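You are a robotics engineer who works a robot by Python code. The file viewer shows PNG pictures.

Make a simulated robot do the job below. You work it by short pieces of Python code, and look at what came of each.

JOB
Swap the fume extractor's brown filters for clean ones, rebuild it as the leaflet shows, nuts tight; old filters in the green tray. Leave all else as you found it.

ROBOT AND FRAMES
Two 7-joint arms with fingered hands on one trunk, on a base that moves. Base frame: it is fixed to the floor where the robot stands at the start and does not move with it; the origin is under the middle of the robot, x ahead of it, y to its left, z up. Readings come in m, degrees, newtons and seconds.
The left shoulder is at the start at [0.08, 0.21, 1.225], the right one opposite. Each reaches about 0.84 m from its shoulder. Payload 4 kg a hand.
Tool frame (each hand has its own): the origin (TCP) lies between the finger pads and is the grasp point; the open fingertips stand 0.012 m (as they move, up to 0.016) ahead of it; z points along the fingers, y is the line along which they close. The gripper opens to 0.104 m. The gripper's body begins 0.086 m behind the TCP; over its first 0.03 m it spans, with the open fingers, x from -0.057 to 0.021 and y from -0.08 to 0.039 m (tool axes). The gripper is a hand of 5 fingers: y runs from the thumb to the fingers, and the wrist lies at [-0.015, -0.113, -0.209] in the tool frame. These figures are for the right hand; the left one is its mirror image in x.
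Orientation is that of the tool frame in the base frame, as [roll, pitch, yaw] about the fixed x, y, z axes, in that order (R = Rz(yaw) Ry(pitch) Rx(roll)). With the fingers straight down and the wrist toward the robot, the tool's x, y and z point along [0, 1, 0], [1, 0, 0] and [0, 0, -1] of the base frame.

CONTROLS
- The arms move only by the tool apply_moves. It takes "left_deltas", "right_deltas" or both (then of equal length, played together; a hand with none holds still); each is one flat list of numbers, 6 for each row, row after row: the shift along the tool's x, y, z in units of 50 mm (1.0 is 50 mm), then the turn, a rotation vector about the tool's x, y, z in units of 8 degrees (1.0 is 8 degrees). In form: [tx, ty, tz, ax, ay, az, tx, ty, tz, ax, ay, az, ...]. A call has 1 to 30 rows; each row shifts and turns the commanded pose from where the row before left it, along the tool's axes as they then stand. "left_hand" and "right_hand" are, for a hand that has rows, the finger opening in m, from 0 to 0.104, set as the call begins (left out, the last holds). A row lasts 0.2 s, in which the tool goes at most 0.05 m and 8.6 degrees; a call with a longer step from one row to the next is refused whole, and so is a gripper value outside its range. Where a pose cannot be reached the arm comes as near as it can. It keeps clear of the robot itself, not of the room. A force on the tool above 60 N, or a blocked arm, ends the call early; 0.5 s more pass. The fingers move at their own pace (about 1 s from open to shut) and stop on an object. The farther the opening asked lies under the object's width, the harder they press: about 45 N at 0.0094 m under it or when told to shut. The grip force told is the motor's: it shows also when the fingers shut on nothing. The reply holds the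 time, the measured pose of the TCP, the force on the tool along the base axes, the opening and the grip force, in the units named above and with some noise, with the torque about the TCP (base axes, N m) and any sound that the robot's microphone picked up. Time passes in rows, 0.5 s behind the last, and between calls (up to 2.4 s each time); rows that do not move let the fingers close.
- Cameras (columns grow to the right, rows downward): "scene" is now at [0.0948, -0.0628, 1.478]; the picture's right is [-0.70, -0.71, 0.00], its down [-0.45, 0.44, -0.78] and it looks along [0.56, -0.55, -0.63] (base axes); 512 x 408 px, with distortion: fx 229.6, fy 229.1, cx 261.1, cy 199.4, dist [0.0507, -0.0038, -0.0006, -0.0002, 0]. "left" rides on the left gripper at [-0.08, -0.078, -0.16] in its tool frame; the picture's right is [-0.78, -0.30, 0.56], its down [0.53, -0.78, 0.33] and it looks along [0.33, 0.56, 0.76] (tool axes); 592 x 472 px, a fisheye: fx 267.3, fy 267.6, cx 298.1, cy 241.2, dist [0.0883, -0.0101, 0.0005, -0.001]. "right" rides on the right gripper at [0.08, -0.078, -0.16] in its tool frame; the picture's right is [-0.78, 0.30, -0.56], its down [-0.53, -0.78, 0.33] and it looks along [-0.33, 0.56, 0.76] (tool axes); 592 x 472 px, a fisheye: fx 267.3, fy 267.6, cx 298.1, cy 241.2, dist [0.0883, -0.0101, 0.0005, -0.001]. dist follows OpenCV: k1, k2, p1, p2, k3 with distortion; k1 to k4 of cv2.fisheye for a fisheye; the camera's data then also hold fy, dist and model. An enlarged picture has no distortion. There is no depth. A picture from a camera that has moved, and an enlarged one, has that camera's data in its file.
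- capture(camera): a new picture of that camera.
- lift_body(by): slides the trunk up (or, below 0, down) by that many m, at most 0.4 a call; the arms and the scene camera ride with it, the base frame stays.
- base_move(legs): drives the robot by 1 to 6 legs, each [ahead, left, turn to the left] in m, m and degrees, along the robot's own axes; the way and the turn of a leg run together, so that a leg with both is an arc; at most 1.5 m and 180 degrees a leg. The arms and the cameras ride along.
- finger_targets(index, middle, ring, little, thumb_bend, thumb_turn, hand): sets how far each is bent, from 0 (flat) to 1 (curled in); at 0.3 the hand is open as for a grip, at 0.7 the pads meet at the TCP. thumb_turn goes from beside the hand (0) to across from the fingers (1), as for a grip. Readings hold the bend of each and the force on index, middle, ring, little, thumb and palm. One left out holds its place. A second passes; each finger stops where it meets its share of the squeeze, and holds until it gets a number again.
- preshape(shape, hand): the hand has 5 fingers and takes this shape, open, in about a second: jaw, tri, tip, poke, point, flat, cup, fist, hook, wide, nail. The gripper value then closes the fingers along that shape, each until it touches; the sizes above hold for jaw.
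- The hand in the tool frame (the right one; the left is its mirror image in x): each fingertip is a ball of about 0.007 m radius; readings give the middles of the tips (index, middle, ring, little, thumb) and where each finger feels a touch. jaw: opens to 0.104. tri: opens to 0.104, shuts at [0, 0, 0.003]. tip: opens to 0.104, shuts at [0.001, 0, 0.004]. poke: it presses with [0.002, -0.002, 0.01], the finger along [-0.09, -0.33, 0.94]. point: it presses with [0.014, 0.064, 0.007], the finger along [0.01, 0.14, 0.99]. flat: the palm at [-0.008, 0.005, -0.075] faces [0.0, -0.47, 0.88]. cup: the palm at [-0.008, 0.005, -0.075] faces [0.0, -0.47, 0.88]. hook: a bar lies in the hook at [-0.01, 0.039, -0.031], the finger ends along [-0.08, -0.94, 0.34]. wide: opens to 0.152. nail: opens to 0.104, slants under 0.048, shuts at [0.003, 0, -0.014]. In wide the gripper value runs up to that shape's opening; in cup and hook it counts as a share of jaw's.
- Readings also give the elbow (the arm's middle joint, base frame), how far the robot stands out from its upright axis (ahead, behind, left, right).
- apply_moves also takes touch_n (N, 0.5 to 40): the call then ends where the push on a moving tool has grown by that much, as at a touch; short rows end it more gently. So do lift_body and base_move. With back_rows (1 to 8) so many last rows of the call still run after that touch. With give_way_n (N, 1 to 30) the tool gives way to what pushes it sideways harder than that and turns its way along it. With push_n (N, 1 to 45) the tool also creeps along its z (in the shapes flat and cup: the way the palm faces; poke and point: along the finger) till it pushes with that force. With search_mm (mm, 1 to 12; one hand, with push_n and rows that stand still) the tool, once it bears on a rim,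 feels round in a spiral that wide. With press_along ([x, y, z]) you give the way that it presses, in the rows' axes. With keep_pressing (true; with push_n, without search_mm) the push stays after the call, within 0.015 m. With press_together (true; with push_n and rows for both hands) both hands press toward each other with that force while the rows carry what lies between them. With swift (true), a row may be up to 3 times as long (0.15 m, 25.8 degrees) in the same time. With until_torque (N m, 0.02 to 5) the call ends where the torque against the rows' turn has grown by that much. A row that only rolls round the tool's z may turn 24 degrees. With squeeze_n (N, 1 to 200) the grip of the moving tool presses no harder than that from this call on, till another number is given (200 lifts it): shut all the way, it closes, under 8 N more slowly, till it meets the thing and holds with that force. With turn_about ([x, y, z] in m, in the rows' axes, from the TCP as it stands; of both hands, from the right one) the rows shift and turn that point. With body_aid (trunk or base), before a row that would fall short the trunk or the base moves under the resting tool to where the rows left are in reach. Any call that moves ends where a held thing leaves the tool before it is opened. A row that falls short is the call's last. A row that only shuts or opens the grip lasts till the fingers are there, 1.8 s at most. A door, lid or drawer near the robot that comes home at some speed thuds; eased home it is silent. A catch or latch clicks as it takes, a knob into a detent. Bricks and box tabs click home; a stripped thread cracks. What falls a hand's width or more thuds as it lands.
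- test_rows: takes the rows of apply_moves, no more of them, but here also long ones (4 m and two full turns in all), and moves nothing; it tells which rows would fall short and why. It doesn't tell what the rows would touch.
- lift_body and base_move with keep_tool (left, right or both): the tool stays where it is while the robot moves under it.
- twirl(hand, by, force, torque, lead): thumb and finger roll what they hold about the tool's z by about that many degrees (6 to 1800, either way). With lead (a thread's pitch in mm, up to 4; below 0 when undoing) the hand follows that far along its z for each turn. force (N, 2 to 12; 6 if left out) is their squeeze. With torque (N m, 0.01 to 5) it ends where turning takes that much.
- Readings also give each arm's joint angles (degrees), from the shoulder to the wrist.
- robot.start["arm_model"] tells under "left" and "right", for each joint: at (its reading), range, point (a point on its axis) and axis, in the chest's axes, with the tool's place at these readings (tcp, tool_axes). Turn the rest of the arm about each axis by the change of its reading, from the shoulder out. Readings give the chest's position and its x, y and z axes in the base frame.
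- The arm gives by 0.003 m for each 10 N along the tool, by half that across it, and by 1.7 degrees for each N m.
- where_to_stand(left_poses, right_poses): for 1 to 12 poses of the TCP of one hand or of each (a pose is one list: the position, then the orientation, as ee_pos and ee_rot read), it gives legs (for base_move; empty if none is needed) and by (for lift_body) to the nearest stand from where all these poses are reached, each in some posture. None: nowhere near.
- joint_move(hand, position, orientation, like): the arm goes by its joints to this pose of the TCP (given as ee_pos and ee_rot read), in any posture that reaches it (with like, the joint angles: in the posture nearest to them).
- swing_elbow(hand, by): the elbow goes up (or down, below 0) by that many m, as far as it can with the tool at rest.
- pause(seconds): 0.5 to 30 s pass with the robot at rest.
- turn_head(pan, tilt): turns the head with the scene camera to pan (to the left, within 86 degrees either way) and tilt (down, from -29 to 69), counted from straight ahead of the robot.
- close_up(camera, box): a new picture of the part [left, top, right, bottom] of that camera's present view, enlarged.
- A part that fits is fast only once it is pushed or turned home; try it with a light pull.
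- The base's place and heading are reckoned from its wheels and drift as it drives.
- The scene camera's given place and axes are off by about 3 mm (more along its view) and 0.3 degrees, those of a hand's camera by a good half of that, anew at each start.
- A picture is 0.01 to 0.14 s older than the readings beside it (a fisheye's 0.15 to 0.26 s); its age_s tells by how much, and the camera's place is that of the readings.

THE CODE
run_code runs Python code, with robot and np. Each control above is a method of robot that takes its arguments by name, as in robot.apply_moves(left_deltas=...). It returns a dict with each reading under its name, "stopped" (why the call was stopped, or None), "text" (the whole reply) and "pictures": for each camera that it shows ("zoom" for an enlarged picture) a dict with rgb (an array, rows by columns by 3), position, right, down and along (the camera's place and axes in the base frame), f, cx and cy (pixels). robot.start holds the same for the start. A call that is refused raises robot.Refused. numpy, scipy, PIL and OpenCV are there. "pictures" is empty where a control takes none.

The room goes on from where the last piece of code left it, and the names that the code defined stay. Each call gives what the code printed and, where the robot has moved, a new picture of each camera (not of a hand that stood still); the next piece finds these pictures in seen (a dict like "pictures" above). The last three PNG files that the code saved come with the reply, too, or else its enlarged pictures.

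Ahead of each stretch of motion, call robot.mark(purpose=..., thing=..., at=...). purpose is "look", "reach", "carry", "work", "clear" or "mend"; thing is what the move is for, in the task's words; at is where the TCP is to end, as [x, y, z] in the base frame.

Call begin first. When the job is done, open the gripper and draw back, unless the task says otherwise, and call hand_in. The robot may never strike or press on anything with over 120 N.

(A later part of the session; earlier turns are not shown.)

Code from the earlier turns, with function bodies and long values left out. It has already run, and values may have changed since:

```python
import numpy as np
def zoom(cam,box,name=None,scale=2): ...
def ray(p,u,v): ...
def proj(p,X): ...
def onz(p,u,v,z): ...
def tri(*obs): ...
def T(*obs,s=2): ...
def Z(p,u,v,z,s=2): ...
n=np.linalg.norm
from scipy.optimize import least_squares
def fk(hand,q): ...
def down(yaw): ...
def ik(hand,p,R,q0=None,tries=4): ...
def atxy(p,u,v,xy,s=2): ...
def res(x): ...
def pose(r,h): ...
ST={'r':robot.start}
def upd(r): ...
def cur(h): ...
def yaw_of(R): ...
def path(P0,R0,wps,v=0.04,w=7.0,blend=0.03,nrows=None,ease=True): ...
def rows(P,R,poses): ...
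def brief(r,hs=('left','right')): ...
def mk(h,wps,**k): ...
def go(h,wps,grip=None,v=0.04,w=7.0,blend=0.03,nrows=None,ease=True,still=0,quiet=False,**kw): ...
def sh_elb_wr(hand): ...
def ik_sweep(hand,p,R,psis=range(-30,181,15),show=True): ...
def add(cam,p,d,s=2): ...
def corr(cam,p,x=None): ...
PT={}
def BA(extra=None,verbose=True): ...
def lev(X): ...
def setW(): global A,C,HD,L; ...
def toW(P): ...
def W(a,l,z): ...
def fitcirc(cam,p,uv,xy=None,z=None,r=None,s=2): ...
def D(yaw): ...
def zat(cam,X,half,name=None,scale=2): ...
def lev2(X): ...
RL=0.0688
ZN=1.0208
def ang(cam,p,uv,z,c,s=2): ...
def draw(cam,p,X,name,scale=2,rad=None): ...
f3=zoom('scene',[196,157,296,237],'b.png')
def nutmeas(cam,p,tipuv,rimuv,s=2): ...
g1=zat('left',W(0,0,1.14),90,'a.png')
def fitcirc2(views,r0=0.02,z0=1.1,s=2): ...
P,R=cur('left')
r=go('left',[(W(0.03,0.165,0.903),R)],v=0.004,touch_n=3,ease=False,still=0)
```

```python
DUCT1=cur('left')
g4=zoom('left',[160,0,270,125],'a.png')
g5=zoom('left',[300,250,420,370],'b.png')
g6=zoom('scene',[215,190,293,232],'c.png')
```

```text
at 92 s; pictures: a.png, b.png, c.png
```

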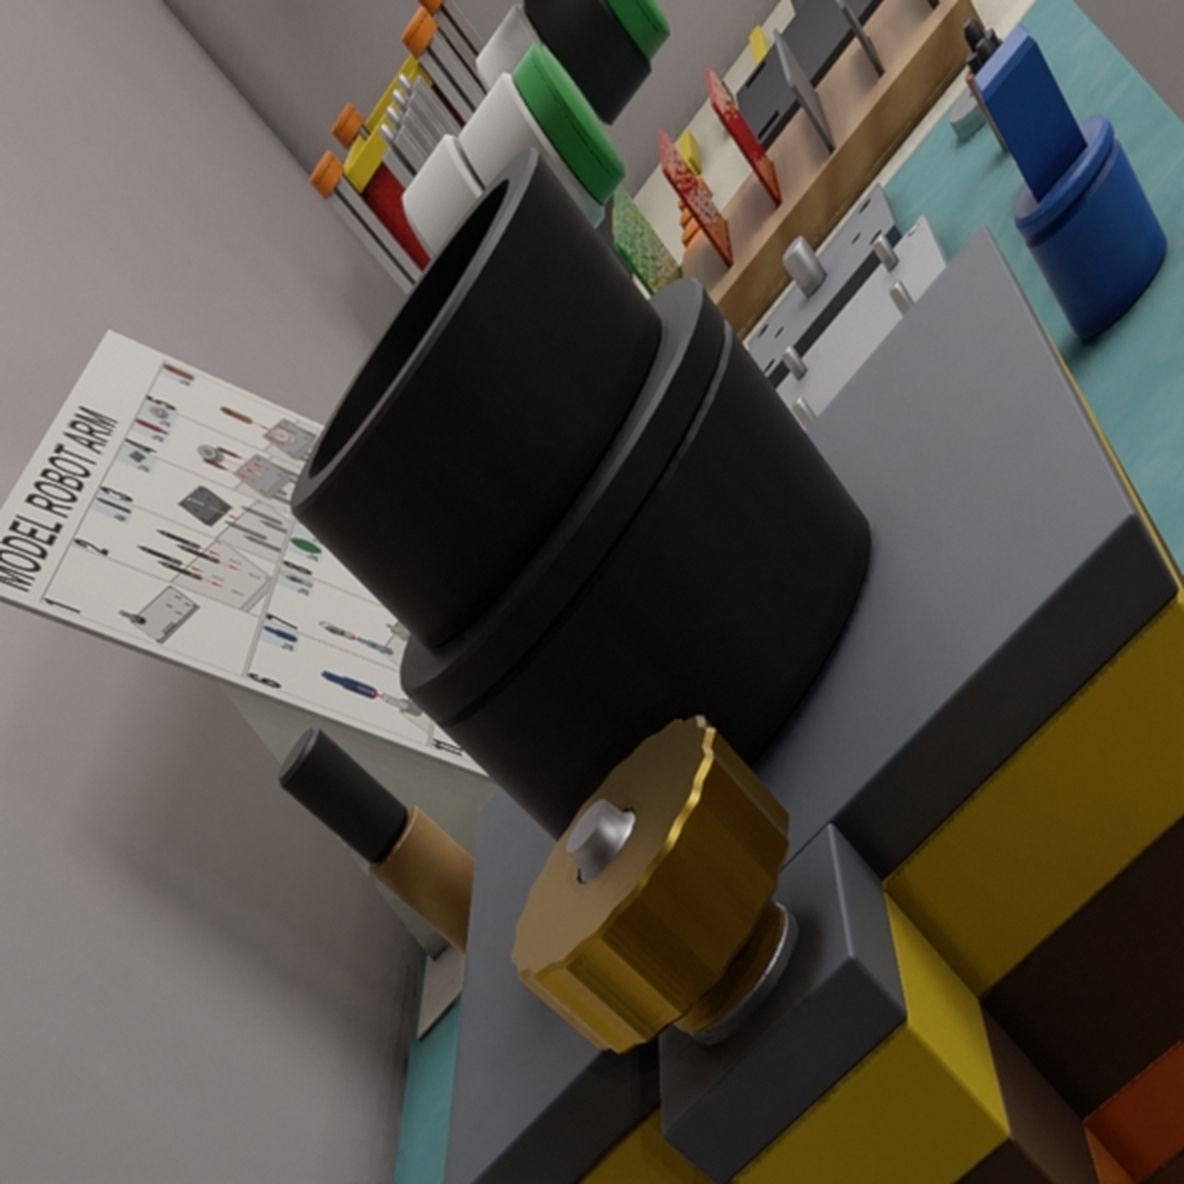

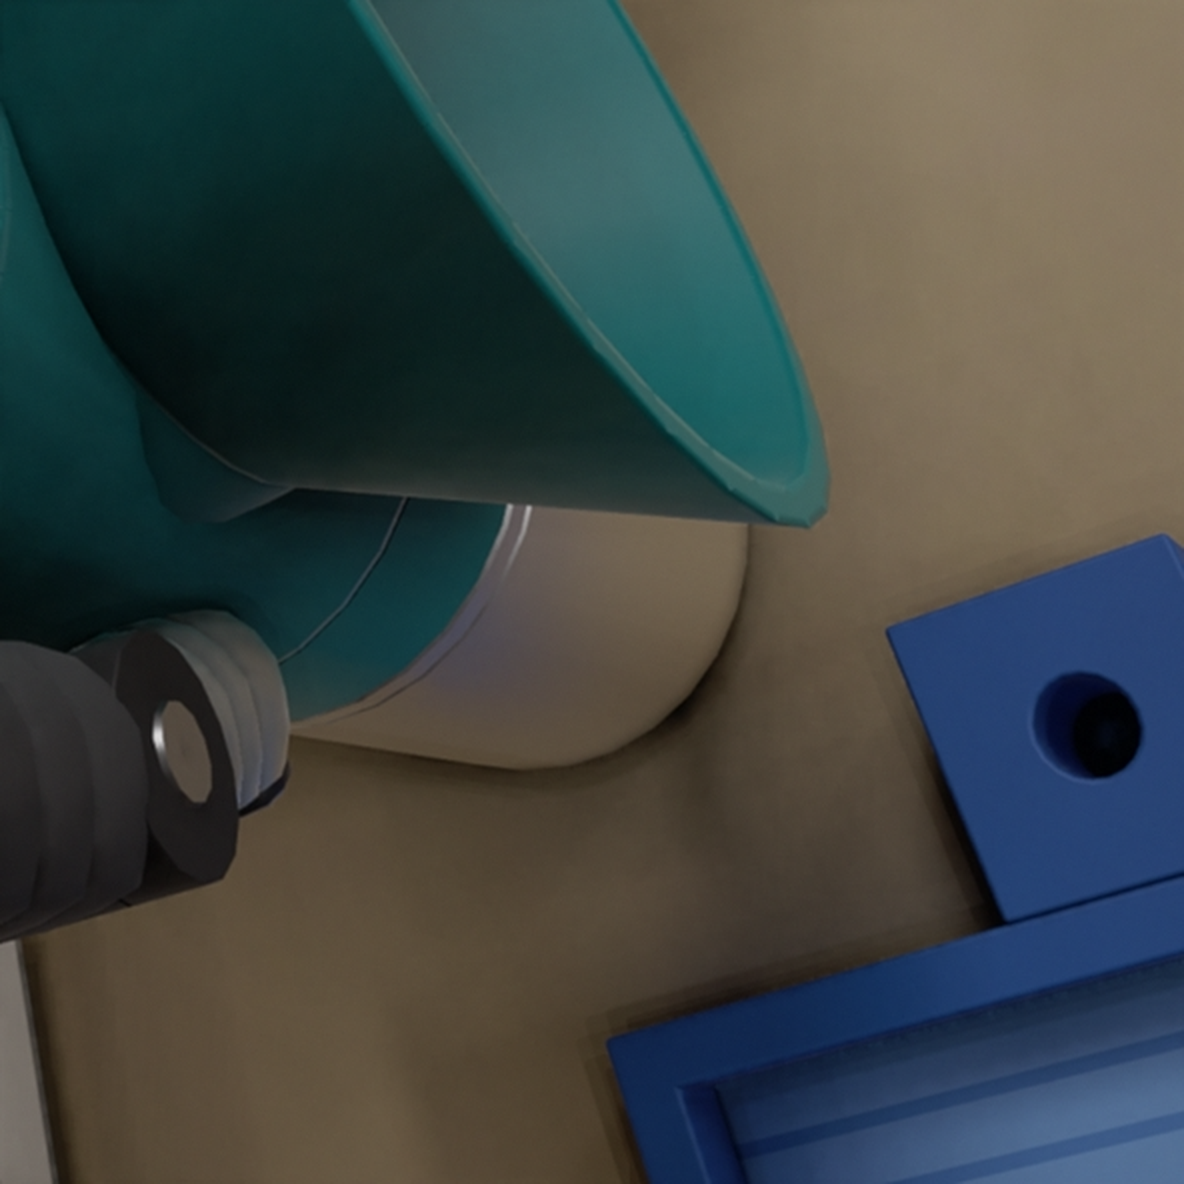

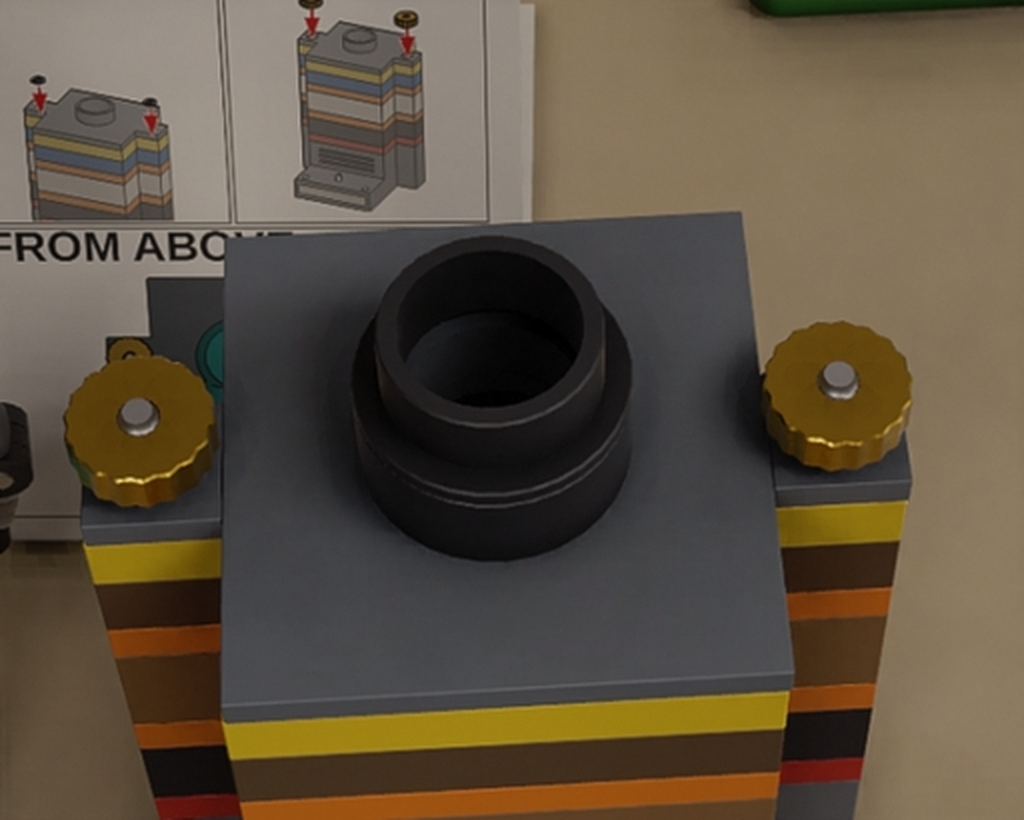

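```python
def fc(cam,p,uv,**k):
    x,e=fitcirc(cam,p,uv,**k); return toW(x[:3]),round(x[3],4),round(e,4)
print('foot',fc('left',g5,[(748,530),(744,585),(722,655),(680,712),(620,752),(570,767),(520,768)],z=0.80))
print('adapter top',fitcirc2([('scene',g6,[(375,335),(410,265),(490,236),(570,262),(604,325),(580,392),(495,427),(410,403)]),('left',g4,[(293,505),(305,510),(400,410),(480,280),(535,155),(480,195),(400,295),(320,440)])],z0=1.05))
print('adapter base',fc('scene',g6,[(362,475),(390,520),(440,552),(500,561),(560,547),(605,512),(628,460)],z=1.006))
print('shoulder',fc('scene',g6,[(353,395),(370,445),(420,480),(490,495),(560,478),(610,437),(632,380),(622,335)],xy=C))
tp=fc('left',g4,[(567,848),(583,815),(603,799),(598,825),(580,848)],z=1.0248); print('tip',tp)
print('nut top',fc('left',g4,[(707,728),(712,735),(697,790),(672,845),(640,890),(600,935),(565,962),(525,975),(513,955)],xy=PT['rodL'][:2]))
print('nut bot',fc('left',g4,[(789,822),(785,860),(765,912),(730,968),(692,1010),(650,1040),(620,1052)],xy=PT['rodL'][:2]))
print('washer top',fc('left',g4,[(783,905),(786,925),(775,960),(745,1005),(712,1030),(690,1033)],xy=PT['rodL'][:2]))
print('washer bot',fc('left',g4,[(797,925),(788,960),(758,1008),(725,1038),(700,1046)],xy=PT['rodL'][:2]))
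for k,uv in dict(earLF=(853,958),lidFL=(1135,515),lidFR=(985,226)).items(): print(k,proj(corr('left',g4),PT[k])*2+.5,uv)
```

```text
foot (array([0.0277, 0.1665, 0.8   ]), np.float64(0.0258), np.float64(0.0001))
adapter top (array([-0.001 , -0.0004,  1.0486]), np.float64(0.023259455814813743), np.float64(0.007433726395447402))
adapter base (array([ 0.0002, -0.0006,  1.006 ]), np.float64(0.0273), np.float64(0.0002))
shoulder (array([ 0.    , -0.    ,  1.0321]), np.float64(0.0274), np.float64(0.0009))
tip (array([0.0014, 0.064 , 1.0248]), np.float64(0.0031), np.float64(0.0001))
nut top (array([-0.    ,  0.0688,  1.0235]), np.float64(0.0144), np.float64(0.0006))
nut bot (array([-0.    ,  0.0688,  1.0139]), np.float64(0.0143), np.float64(0.0005))
washer top (array([-0.    ,  0.0688,  1.0087]), np.float64(0.008), np.float64(0.0007))
washer bot (array([-0.    ,  0.0688,  1.0076]), np.float64(0.0082), np.float64(0.0005))
earLF [[855.1091 965.7598]] (853, 958)
lidFL [[1139.8556  526.361 ]] (1135, 515)
lidFR [[984.969 226.94 ]] (985, 226)
at 92 s; pictures: none, as the robot has not moved
```

```python
P,R=cur('left')
robot.mark(purpose='clear',thing='hood and tube',at=list(P+[0,0,0.1]))
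r=upd(robot.apply_moves(left_deltas=[0]*12,left_hand=0.072)); 
r=go('left',[(P+[0,0,0.085],R),(W(0.01,0.13,1.07),D(-60)),(W(0,0.085,1.075),D(-35))],v=0.03,quiet=True)
robot.mark(purpose='reach',thing='left nut',at=list(W(0,RL,ZN)))
r=upd(robot.preshape(shape='tri',hand='left')); brief(r,('left',)); print(r['left_fingertips'])
r=go('left',[(W(0,RL,1.055),D(-35)),(W(0,RL,1.04),D(-35))],grip=0.044,v=0.012,still=2); print(r['left_fingertips'])
e1=zat('left',W(0,RL,1.025),55,'a.png')
```

```text
t 97.8 stopped: None
  left pos [ 0.5736 -0.5028  1.0748] ('W', array([-0.0021,  0.0849,  1.0748])) rot [179.8, 0.1, 36.1] F [0.4, 0.6, 1.3] T [-0.01, 0.01, 0.0] w 0.0972 g 0.0 ff [0.0, 0.0, 0.0, 0.0, 0.0, 0.1] q [39.4, 50.4, -65.5, 119.6, 45.9, -91.6, 19.7]
[[-0.009, 0.0571, 0.0032], [0.0086, 0.0595, 0.0037], [0.0253, -0.0068, -0.0505], [0.0373, -0.0092, -0.0575], [0.0005, -0.0593, 0.0019]]
t 100.1 stopped: None
  left pos [ 0.5719 -0.5199  1.0374] ('W', array([0.0017, 0.0681, 1.0374])) rot [179.9, 0.1, 36.5] F [0.0, 0.0, -0.3] T [0.01, -0.03, 0.01] w 0.0427 g 0.1 ff [0.0, 0.1, 0.0, 0.0, 0.0, 0.0] q [39.6, 46.2, -71.8, 117.6, 39.3, -86.6, 20.3]
  note: left joints allow a turn about the tool's z of: [200.0, -50.0]
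[[-0.009, 0.0289, 0.0045], [0.0088, 0.0291, 0.0047], [0.0256, -0.007, -0.0554], [0.036, -0.0076, -0.0626], [-0.0002, -0.0305, 0.003]]
at 100 s; pictures: scene, left, a.png
```

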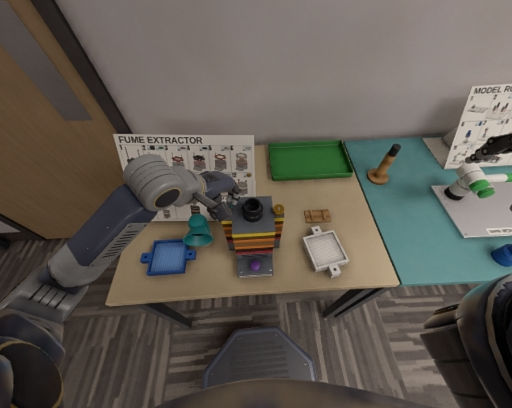

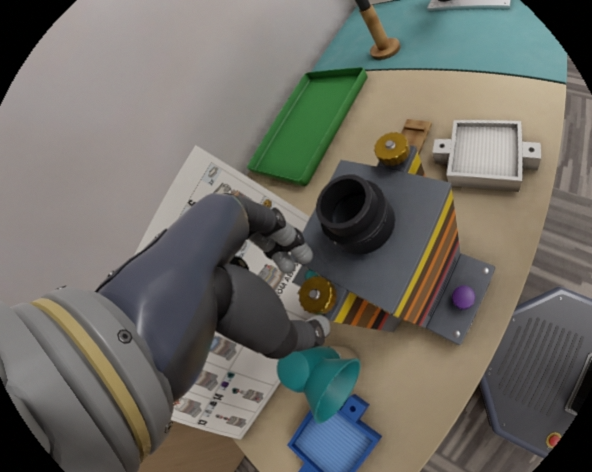

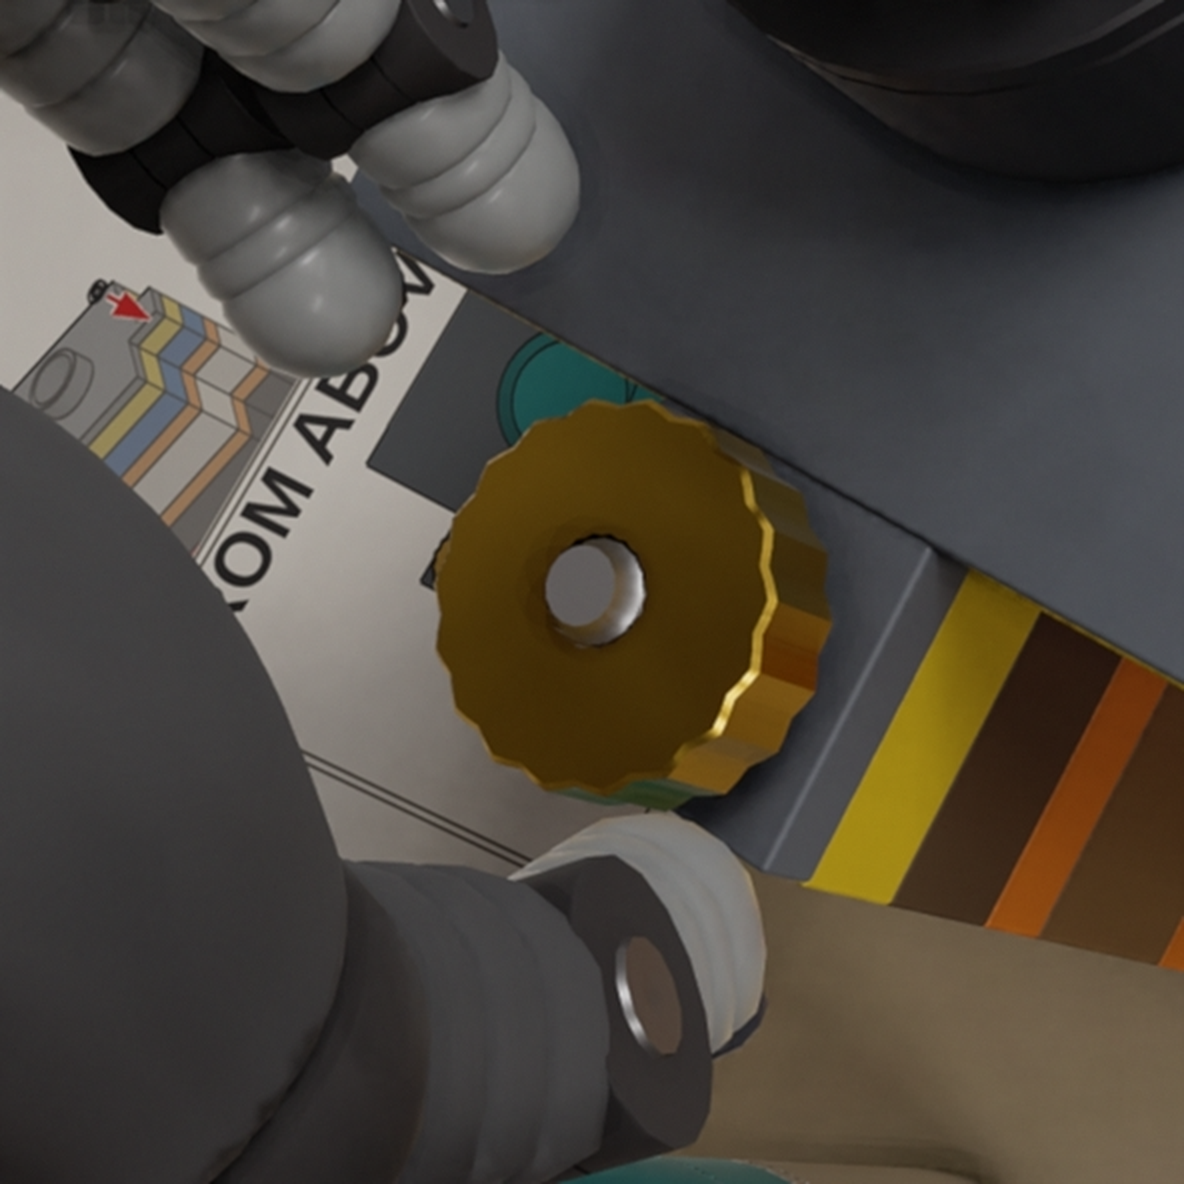

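```python
r=go('left',[(W(-0.0004,RL+0.0005,1.0215),D(-35))],v=0.008)
robot.mark(purpose='work',thing='left nut',at=list(W(0,RL,1.03)))
r=upd(robot.apply_moves(left_deltas=[0]*18,left_hand=0.0,squeeze_n=14)); brief(r,('left',)); print(r['left_fingertips'],r.get('left_touch'))
r=upd(robot.apply_moves(left_deltas=[0,0,-0.03,0,0,0]*5,touch_n=3)); brief(r,('left',)); print(r['left_fingertips'],r.get('left_touch'))
e1=zat('left',W(0,RL,1.025),45,'a.png')
```

```text
t 101.3 stopped: None
  left pos [ 0.5701 -0.5164  1.0235] ('W', array([-0.0011,  0.0709,  1.0235])) rot [-179.8, -0.3, 36.6] F [0.1, -0.1, 0.6] T [-0.01, 0.01, 0.01] w 0.0428 g 0.1 ff [0.1, 0.0, 0.0, 0.0, 0.0, 0.0] q [41.9, 43.7, -74.7, 117.5, 37.0, -85.1, 18.6]
  note: left joints allow a turn about the tool's z of: [200.0, -50.0]
t 103.2 stopped: None
  left pos [ 0.5715 -0.5167  1.0233] ('W', array([0.0003, 0.0711, 1.0233])) rot [-179.8, -0.2, 36.5] F [0.0, -0.2, -0.6] T [-0.01, -0.02, -0.01] w 0.0226 g 12.5 ff [5.0, 4.5, 0.1, 0.1, 9.3, 0.0] q [41.9, 43.7, -74.7, 117.4, 36.9, -84.9, 18.6]
  note: left joints allow a turn about the tool's z of: [200.0, -50.0]
[[-0.0092, 0.0203, 0.0039], [0.0083, 0.0187, 0.0032], [0.0255, -0.007, -0.0626], [0.0359, -0.0064, -0.068], [0.0002, -0.0174, 0.0033]] [[-0.0076, 0.0161, 0.0037], [0.0073, 0.0134, 0.0049], None, None, [-0.0004, -0.0127, 0.0025]]
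t 104.1 stopped: stopped in row 2 (left hand): the force on the tool changed by as much as was asked; the commanded pose now lies on the row's line, as far along as the tool got
  left pos [ 0.5714 -0.5168  1.0234] ('W', array([0.0003, 0.0709, 1.0234])) rot [-179.8, -0.4, 36.4] F [-0.2, 0.2, 0.2] T [0.0, -0.01, -0.03] w 0.0223 g 13.9 ff [6.8, 5.2, 0.0, 0.0, 12.2, 0.0] q [41.8, 43.6, -74.6, 117.4, 36.9, -85.0, 18.5]
  note: left joints allow a turn about the tool's z of: [200.0, -50.0] | stopped in row 2 (left hand): the force on the tool changed by as much as was asked; the commanded pose now lies on the row's line, as far along as the tool got
[[-0.0092, 0.0203, 0.0039], [0.0083, 0.0187, 0.0032], [0.025, -0.0039, -0.0661], [0.0364, -0.0048, -0.0712], [0.0002, -0.0174, 0.0033]] [[-0.0072, 0.016, 0.0036], [0.0072, 0.0145, 0.004], None, None, [-0.0001, -0.0133, 0.0036]]
at 104 s; pictures: scene, left, a.png
```

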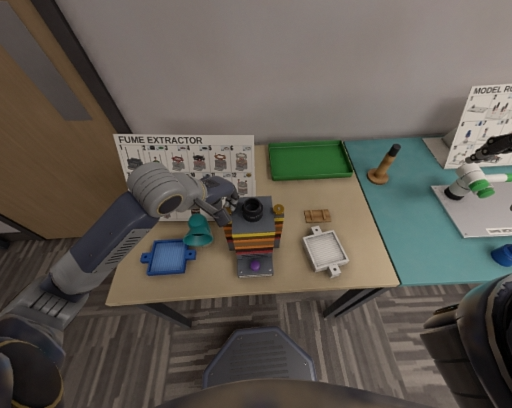

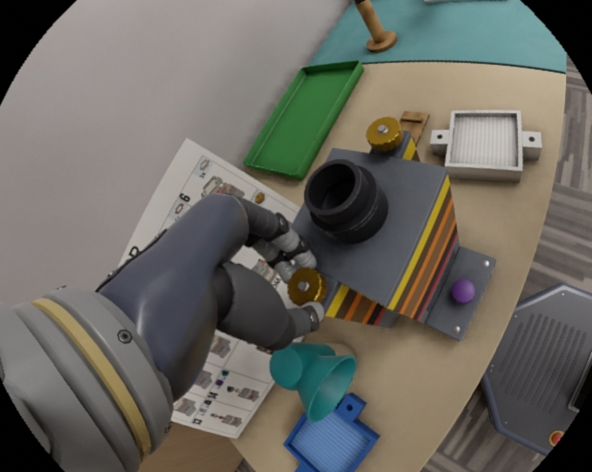

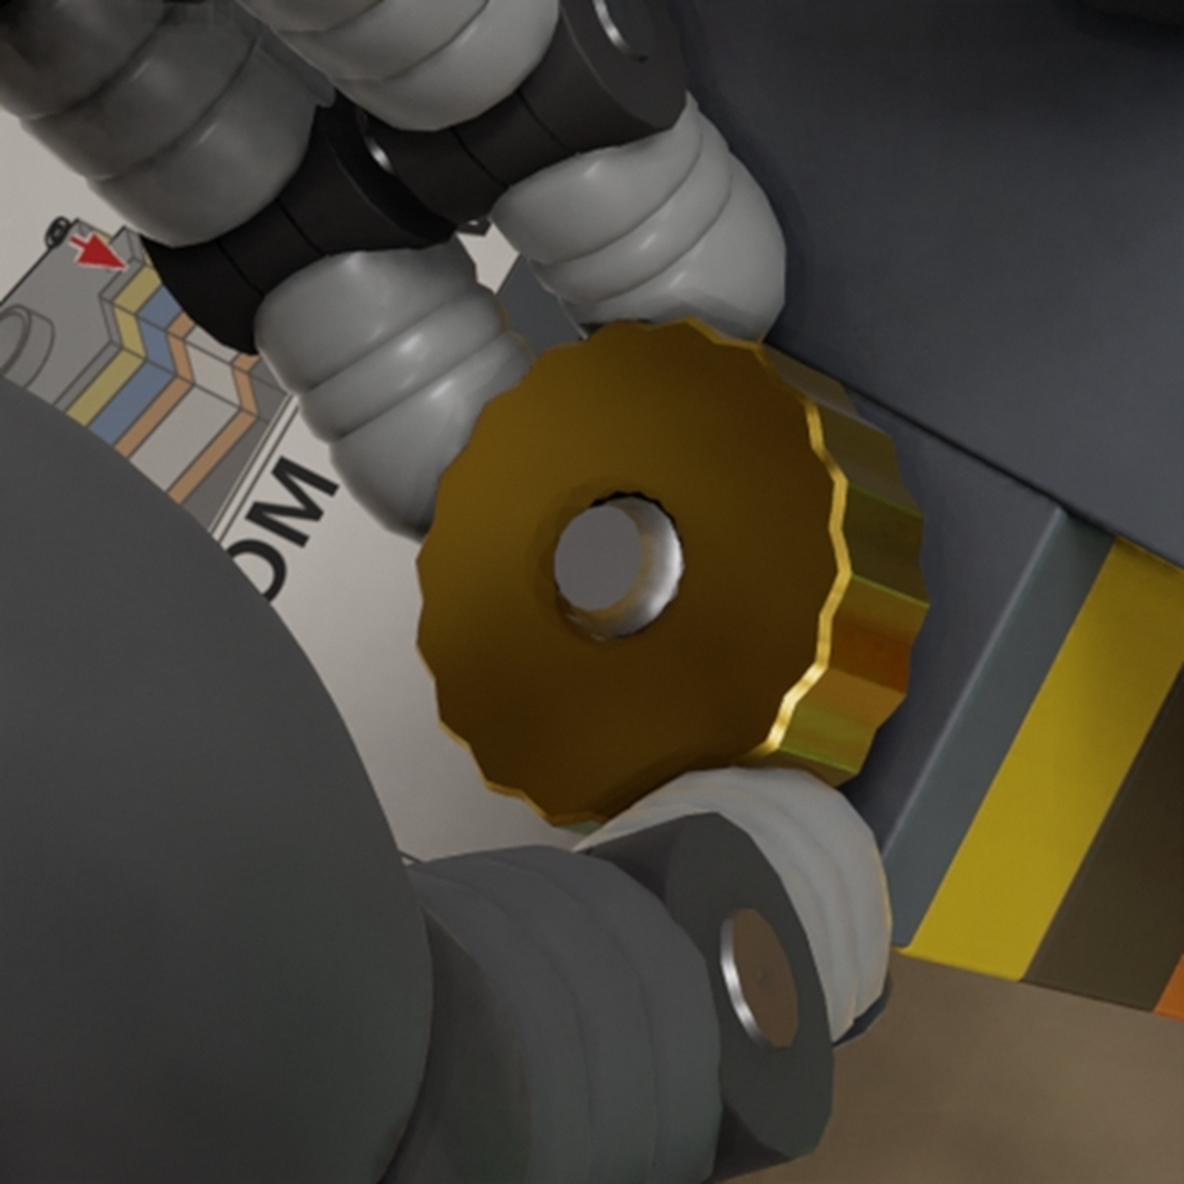

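```python
def tool_of(h,X): P,R=cur(h); return R.T@(X-P)
tp=fitcirc('left',e1,[(555,565),(567,520),(600,502),(632,517),(642,552),(630,590),(597,610),(566,596)],z=1.0248)[0]
print(toW(tp[:3]),tool_of('left',tp[:3]))
nutmeas('left',e1,[(555,565),(567,520),(600,502),(632,517),(642,552),(630,590),(597,610),(566,596)],[(815,404),(843,484),(847,576),(824,669),(775,750),(416,564),(416,644),(440,722),(487,784),(618,320),(693,320),(543,350),(482,407),(437,481),(558,824)])
def turnrows(deg,dz=0,step=22.5,xy=(0,0)):
    N=int(np.ceil(abs(deg)/step)); 
    return [0,0,dz/N/0.05,0,0,deg/N/8]*N
def hyaw(h): return (yaw_of(cur(h)[1])-HD+180)%360-180
try:
    r=upd(robot.apply_moves(left_deltas=turnrows(-45,step=15),turn_about=[0,0.002,0])); brief(r,('left',)); print(r['left_fingertips'],hyaw('left'))
except robot.Refused as e: print('refused',e)
e1=zat('left',W(0,RL,1.025),45,'a.png')
```

```text
[0.0005 0.0678 1.0248] [-0.0024  0.002  -0.0014]
tipW [0.0005 0.0678 1.0248] protrusion mm 2.69 r 14.93 phase 5.2 res 0.23
t 105.1 stopped: None
  left pos [ 0.5682 -0.5187  1.0233] ('W', array([-0.0022,  0.0681,  1.0233])) rot [179.8, 0.0, 81.4] F [-1.0, 1.2, -0.1] T [0.0, 0.0, -0.04] w 0.0225 g 14.0 ff [5.8, 6.2, 0.1, 0.0, 12.9, 0.0] q [21.2, 41.1, -71.3, 116.5, 7.2, -110.4, 64.2]
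  note: left joints allow a turn about the tool's z of: [250.0, -10.0]
[[-0.0092, 0.019, 0.0041], [0.0087, 0.0186, 0.0031], [0.025, -0.0039, -0.0661], [0.0364, -0.0048, -0.0712], [0.0012, -0.0177, 0.0029]] 10.028317541795218
at 105 s; pictures: scene, left, a.png
```

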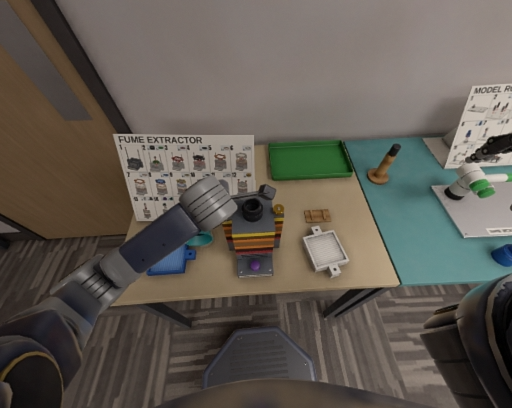

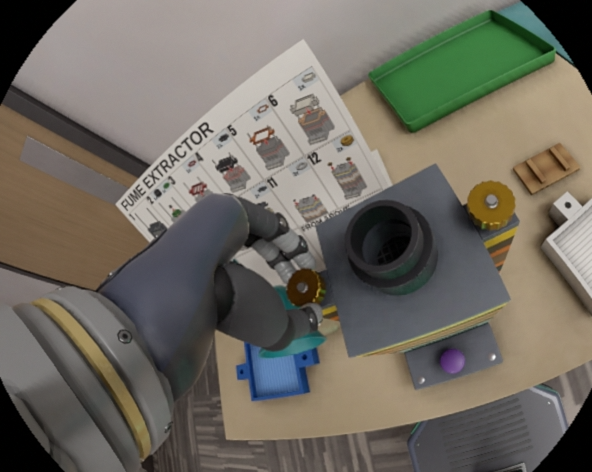

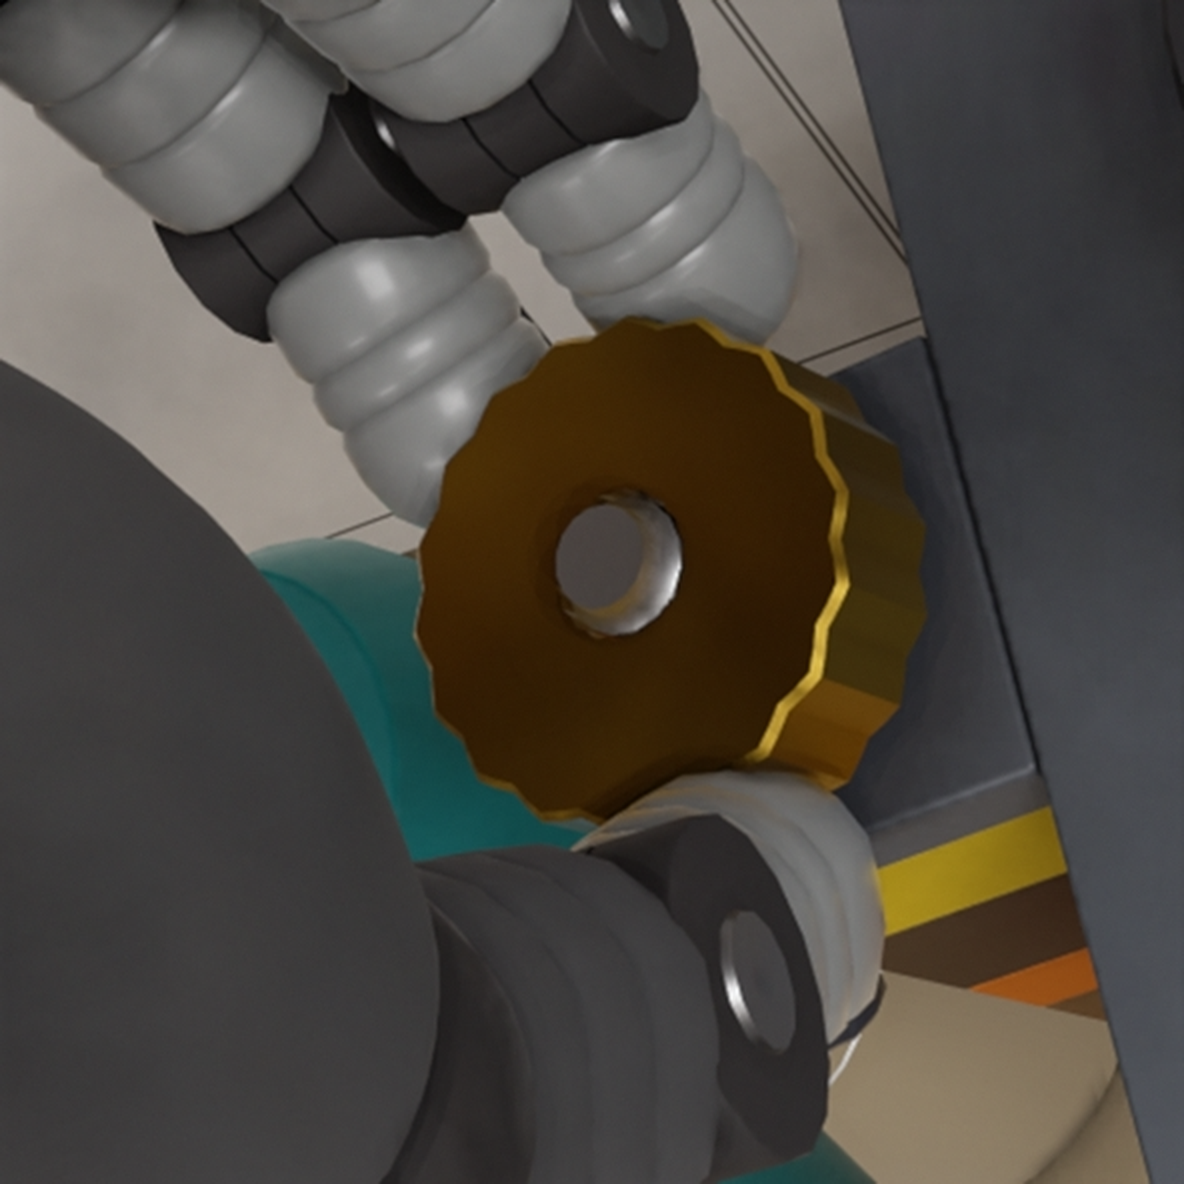

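```python
def line(r,h):
    P,R=pose(r,h); 
    ex=[l for l in r['text'].split('\n') if l.startswith(('heard','stopped'))]
    print(r['time_s'],'W',toW(P),'yaw',round(hyaw(h),1),'F',r[h+'_contact_force'],'Tz',r[h+'_ft_torque'][2],'w',r[h+'_gripper_width'],'ff',r[h+'_finger forces'],ex or '')
def am(h,d,grip=None,**kw):
    a={h+'_deltas':[float(x) for x in d]}
    if grip is not None: a[h+'_hand']=grip
    r=upd(robot.apply_moves(**a,**kw)); line(r,h); return r
def shiftrow(h,dW):
    P,R=cur(h); v=np.r_[dW[0]*A+dW[1]*L,dW[2]]; return list(R.T@v/0.05)+[0,0,0]
Z6=[0]*6
def stroke(h,deg,dz=0,pre=None,op=0.037,**kw):
    r=am(h,Z6+(pre or [])+turnrows(-deg,step=20),op)
    if r['stopped']: return r
    return am(h,Z6+turnrows(deg,dz,step=20),0.0,**kw)
r=stroke('left',-80,pre=shiftrow('left',(-0.0003,-0.001,-0.0015)))
for i in range(3):
    if r['stopped'] or 'heard' in r['text']: break
    r=stroke('left',-80,dz=-0.0003)
e1=zat('left',W(0,RL,1.025),45,'a.png')
```

```text
107.6 W [-0.0011  0.0694  1.0223] yaw -70.0 F [2.2, 0.8, -0.4] Tz 0.08 w 0.0366 ff [1.8, 0.1, 0.0, 0.0, 0.0, 0.0] 
109.6 W [-0.0008  0.0674  1.0209] yaw 10.2 F [1.0, -1.9, 0.8] Tz -0.04 w 0.0192 ff [7.6, 7.2, 0.0, 0.0, 11.6, 0.1] 
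111.9 W [-0.0008  0.0677  1.0219] yaw -69.8 F [1.6, 1.5, -0.6] Tz 0.03 w 0.0362 ff [1.4, 0.1, 0.1, 0.0, 0.0, 0.0] 
114.2 W [0.0003 0.0668 1.0223] yaw 10.5 F [2.1, -5.2, 0.1] Tz -0.03 w 0.0205 ff [8.3, 8.8, 0.1, 0.0, 13.0, 0.0] 
118.0 W [-0.001   0.0696  1.0207] yaw -69.8 F [1.0, 2.2, 1.1] Tz 0.03 w 0.0369 ff [1.8, 0.0, 0.1, 0.0, 0.0, 0.0] 
120.0 W [-0.0007  0.0663  1.0221] yaw 10.4 F [3.4, -2.1, 0.0] Tz -0.04 w 0.022 ff [7.9, 8.0, 0.0, 0.1, 10.8, 0.0] 
123.2 W [-0.0014  0.0692  1.0221] yaw -70.0 F [2.1, 1.5, -0.6] Tz 0.07 w 0.037 ff [2.1, 0.0, 0.0, 0.0, 0.0, 0.0] 
125.2 W [-0.0004  0.0648  1.0213] yaw 10.3 F [4.8, -8.0, -0.3] Tz -0.06 w 0.0224 ff [8.4, 8.4, 0.0, 0.1, 10.3, 0.0]
at 125 s; pictures: scene, left, a.png
```

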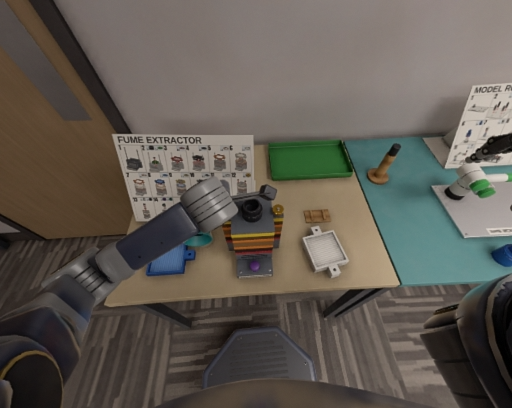

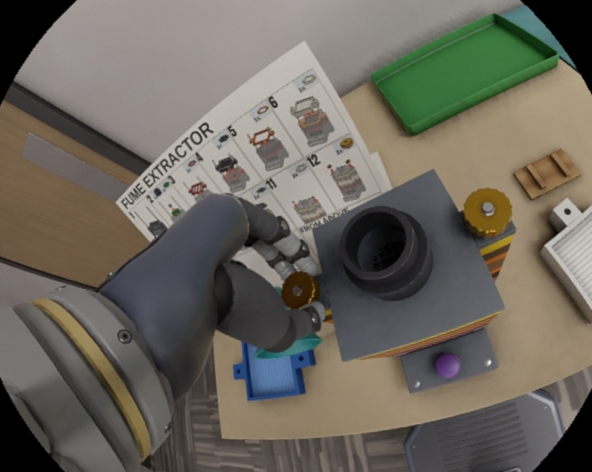

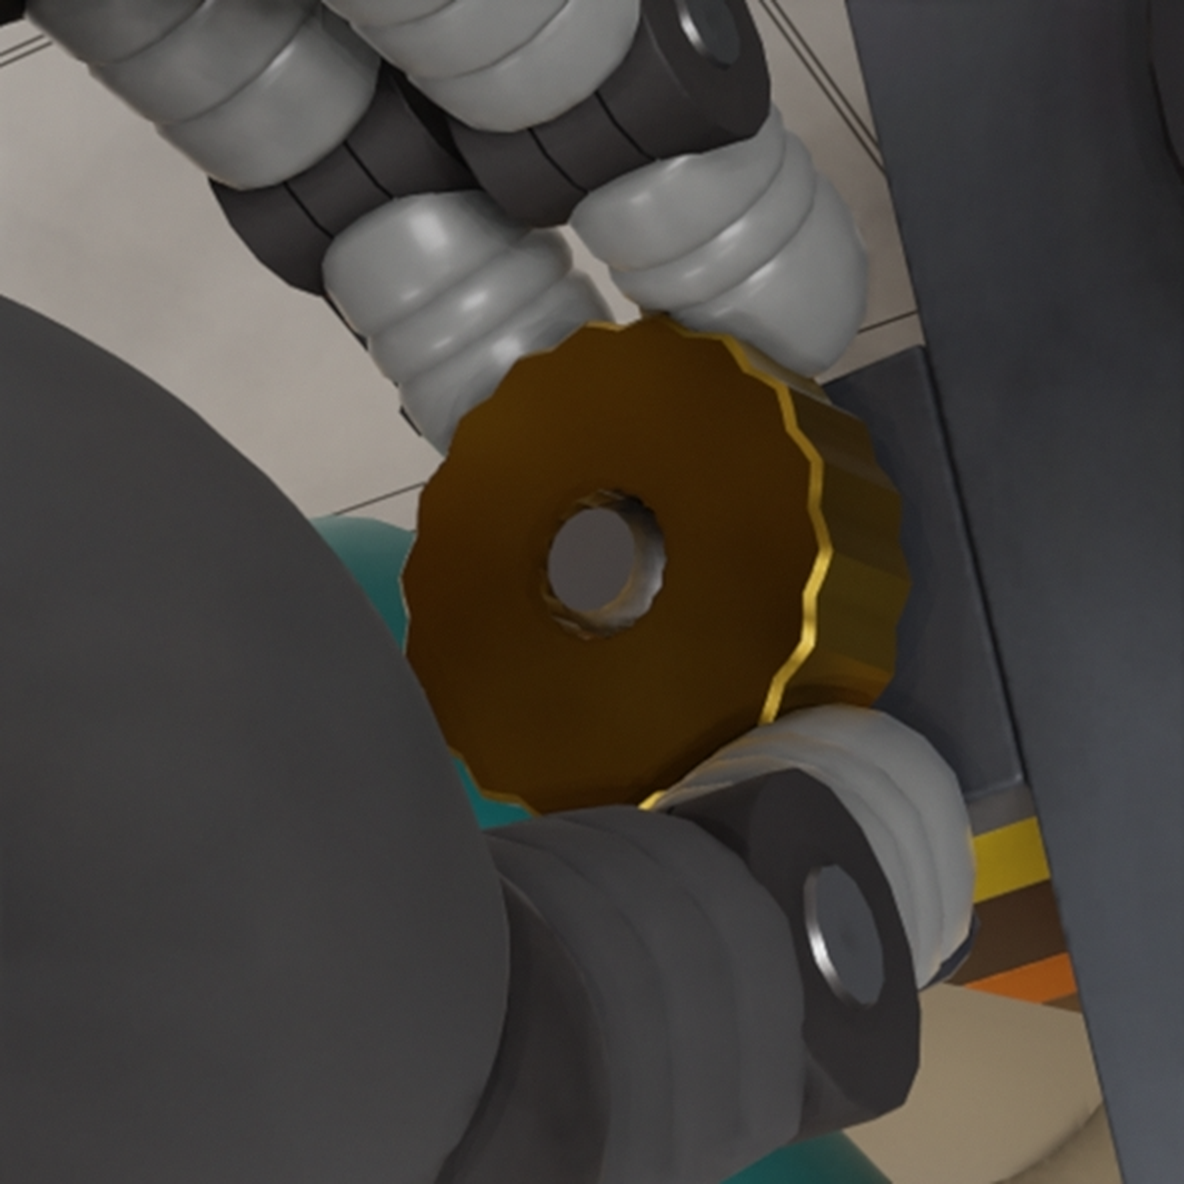

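```python
robot.mark(purpose='reach',thing='black adapter on the lid',at=list(W(0,0,1.024)))
am('left',Z6*2,0.042)
def go2(wl,wr,gl=None,gr=None,still=0,**k):
    kw={a:k.pop(a) for a in list(k) if a not in ('v','w','blend','ease')}
    N=max(len(mk('left',wl,**k)),len(mk('right',wr,**k)))//6
    dl=mk('left',wl,nrows=N,**k); dr=mk('right',wr,nrows=N,**k); M=max(len(dl),len(dr))+6*still
    dl+=[0.]*(M-len(dl)); dr+=[0.]*(M-len(dr))
    a=dict(left_deltas=dl,right_deltas=dr)
    if gl is not None: a['left_hand']=gl
    if gr is not None: a['right_hand']=gr
    t=robot.test_rows(left_deltas=dl,right_deltas=dr)['text']
    if 'every row is in reach' not in t: print(t); raise RuntimeError('not in reach')
    r=upd(robot.apply_moves(**a,**kw)); brief(r); return r
P,R=cur('left')
wl=[(P+[0,0,0.04],D(0)),(W(0,0.19,1.085),D(-60))]
wr=[(W(-0.01,-0.2,1.12),D(10)),(W(0,-0.02,1.095),D(12)),(W(0,0,1.072),D(12))]
r=go2(wl,wr,gr=0.08,v=0.035,still=1); print(r['right_elbow'])
h1=zat('right',W(0,0,1.02),110,'a.png')
```

```text
127.2 W [-0.0015  0.0664  1.0222] yaw 10.4 F [-0.1, -0.2, 0.4] Tz 0.02 w 0.0436 ff [0.1, 0.0, 0.0, 0.1, 0.0, 0.0] 
t 131.4 stopped: None
  left pos [ 0.6095 -0.4038  1.0866] ('W', array([0.0003, 0.1902, 1.0866])) rot [-179.7, 0.2, 11.2] F [-0.2, 0.9, 0.0] T [0.01, -0.03, 0.01] w 0.0436 g 0.0 ff [0.0, 0.1, 0.0, 0.0, 0.1, 0.0] q [56.3, 54.0, -57.1, 108.9, 76.7, -94.7, -24.0]
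  right pos [ 0.5491 -0.5819  1.0743] ('W', array([-0.0001,  0.0021,  1.0743])) rot [179.7, 0.0, 83.3] F [-0.6, 0.0, 0.0] T [-0.03, 0.0, 0.03] w 0.0814 g 0.1 ff [0.0, 0.0, 0.0, 0.0, 0.0, 0.0] q [20.7, 65.6, -76.2, 116.6, 35.4, -101.1, 67.8]
  note: left joints allow a turn about the tool's z of: [160.0, -170.0] | right joints allow a turn about the tool's z of: [110.0, -230.0]
[0.3621, -0.8532, 1.1634]
at 131 s; pictures: scene, right, left, a.png
```

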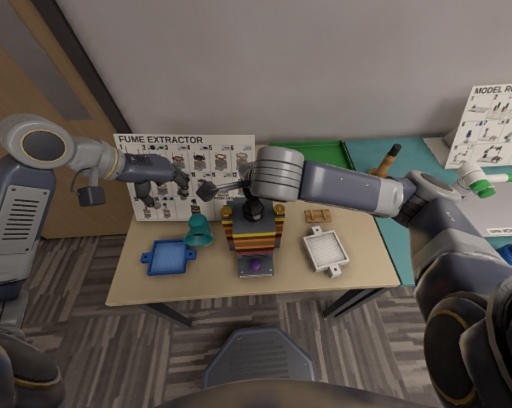

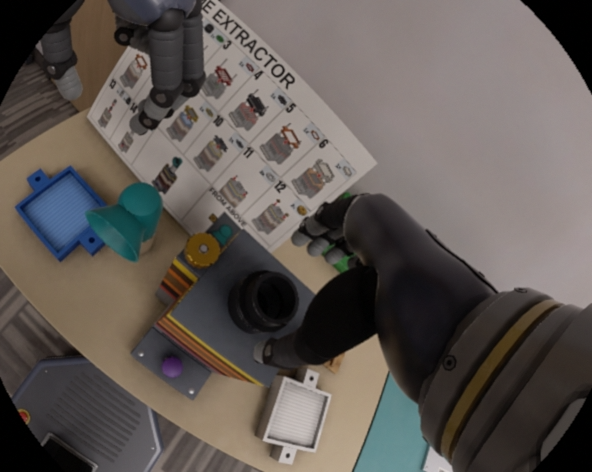

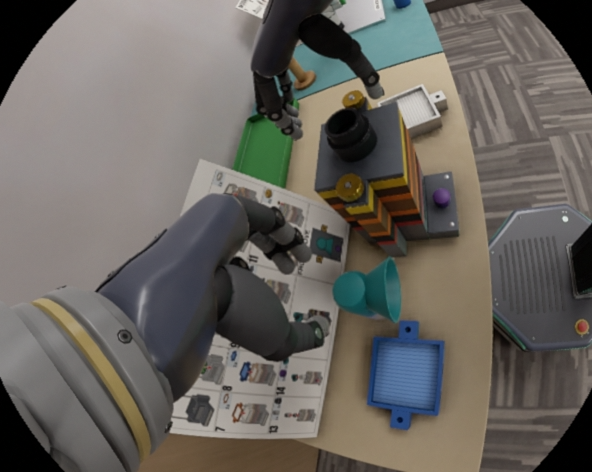

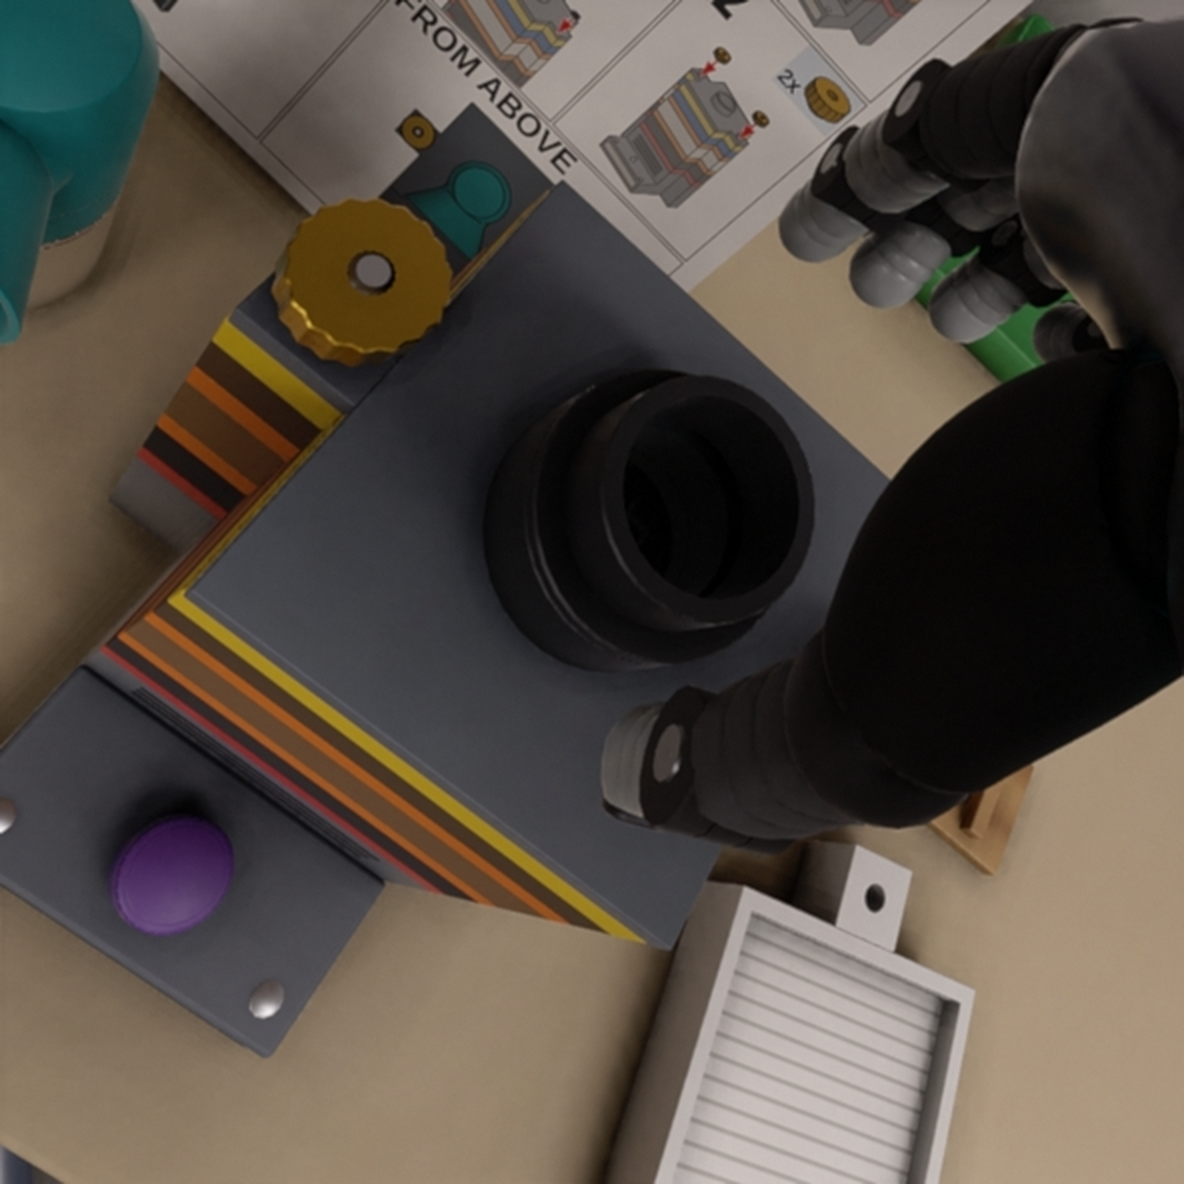

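```python
def chk(cam,p,d,s=2):
    q=corr(cam,p)
    for nm,uv in d.items(): print(nm,(toW(Z(q,*uv,PT[nm][2],s))-toW(PT[nm]))[:2]*1000)
chk('right',h1,dict(rodL=(373,270),lidFL=(191,592),lidFR=(669,949),whB=(875,898),wBL=(748,889),wBR=(975,992),scR=(267,999)))
r=go('right',[(W(-0.0005,0.0015,1.0235),D(12))],v=0.015)
am('right',Z6*2,0.04,squeeze_n=25); print(ST['r']['right_fingertips'],ST['r'].get('right_touch'))
AD0=cur('right')
robot.mark(purpose='carry',thing='black adapter',at=list(W(-0.1,-0.37,0.818)))
r=am('right',[0,0,-0.08,0,0,0]*7+Z6*2,touch_n=25)
h2=zat('left',W(0,0,1.03),50,'a.png')
```

```text
rodL [0.688  0.1997]
lidFL [ 0.471  -0.7702]
lidFR [ 0.8618 -0.2658]
whB [ 1.3473 -0.1844]
wBL [ 1.6059 -2.5737]
wBR [ 1.0484 -0.7079]
scR [ 1.7266 -0.5376]
t 132.7 stopped: None
  right pos [ 0.5476 -0.5829  1.0232] ('W', array([-0.0012,  0.0007,  1.0232])) rot [-179.7, -0.1, 83.4] F [0.3, -1.1, 0.9] T [0.01, 0.03, 0.02] w 0.0814 g 0.1 ff [0.1, 0.1, 0.0, 0.0, 0.0, 0.1] q [24.5, 60.0, -84.9, 115.3, 28.6, -94.4, 68.5]
  note: right joints allow a turn about the tool's z of: [100.0, -230.0]
134.4 W [-0.0007  0.0006  1.0233] yaw 12.0 F [1.6, -0.6, 0.2] Tz -0.01 w 0.0423 ff [14.1, 8.9, 0.1, 0.1, 21.0, 0.0] 
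[[0.0059, 0.0311, 0.004], [-0.0112, 0.0308, 0.0036], [-0.0266, 0.0229, 0.0], [-0.0436, 0.025, -0.0122], [-0.0001, -0.0298, 0.0031]] [[0.0062, 0.0264, 0.0046], [-0.0096, 0.0265, 0.0038], None, None, [-0.0002, -0.0256, 0.0035]]
136.7 W [-0.0012 -0.0003  1.0494] yaw 12.0 F [-0.5, -0.7, -1.5] Tz 0.05 w 0.0436 ff [9.7, 5.7, 0.0, 0.0, 14.7, 0.0] ['heard: pop']
at 137 s; pictures: scene, right, a.png
```

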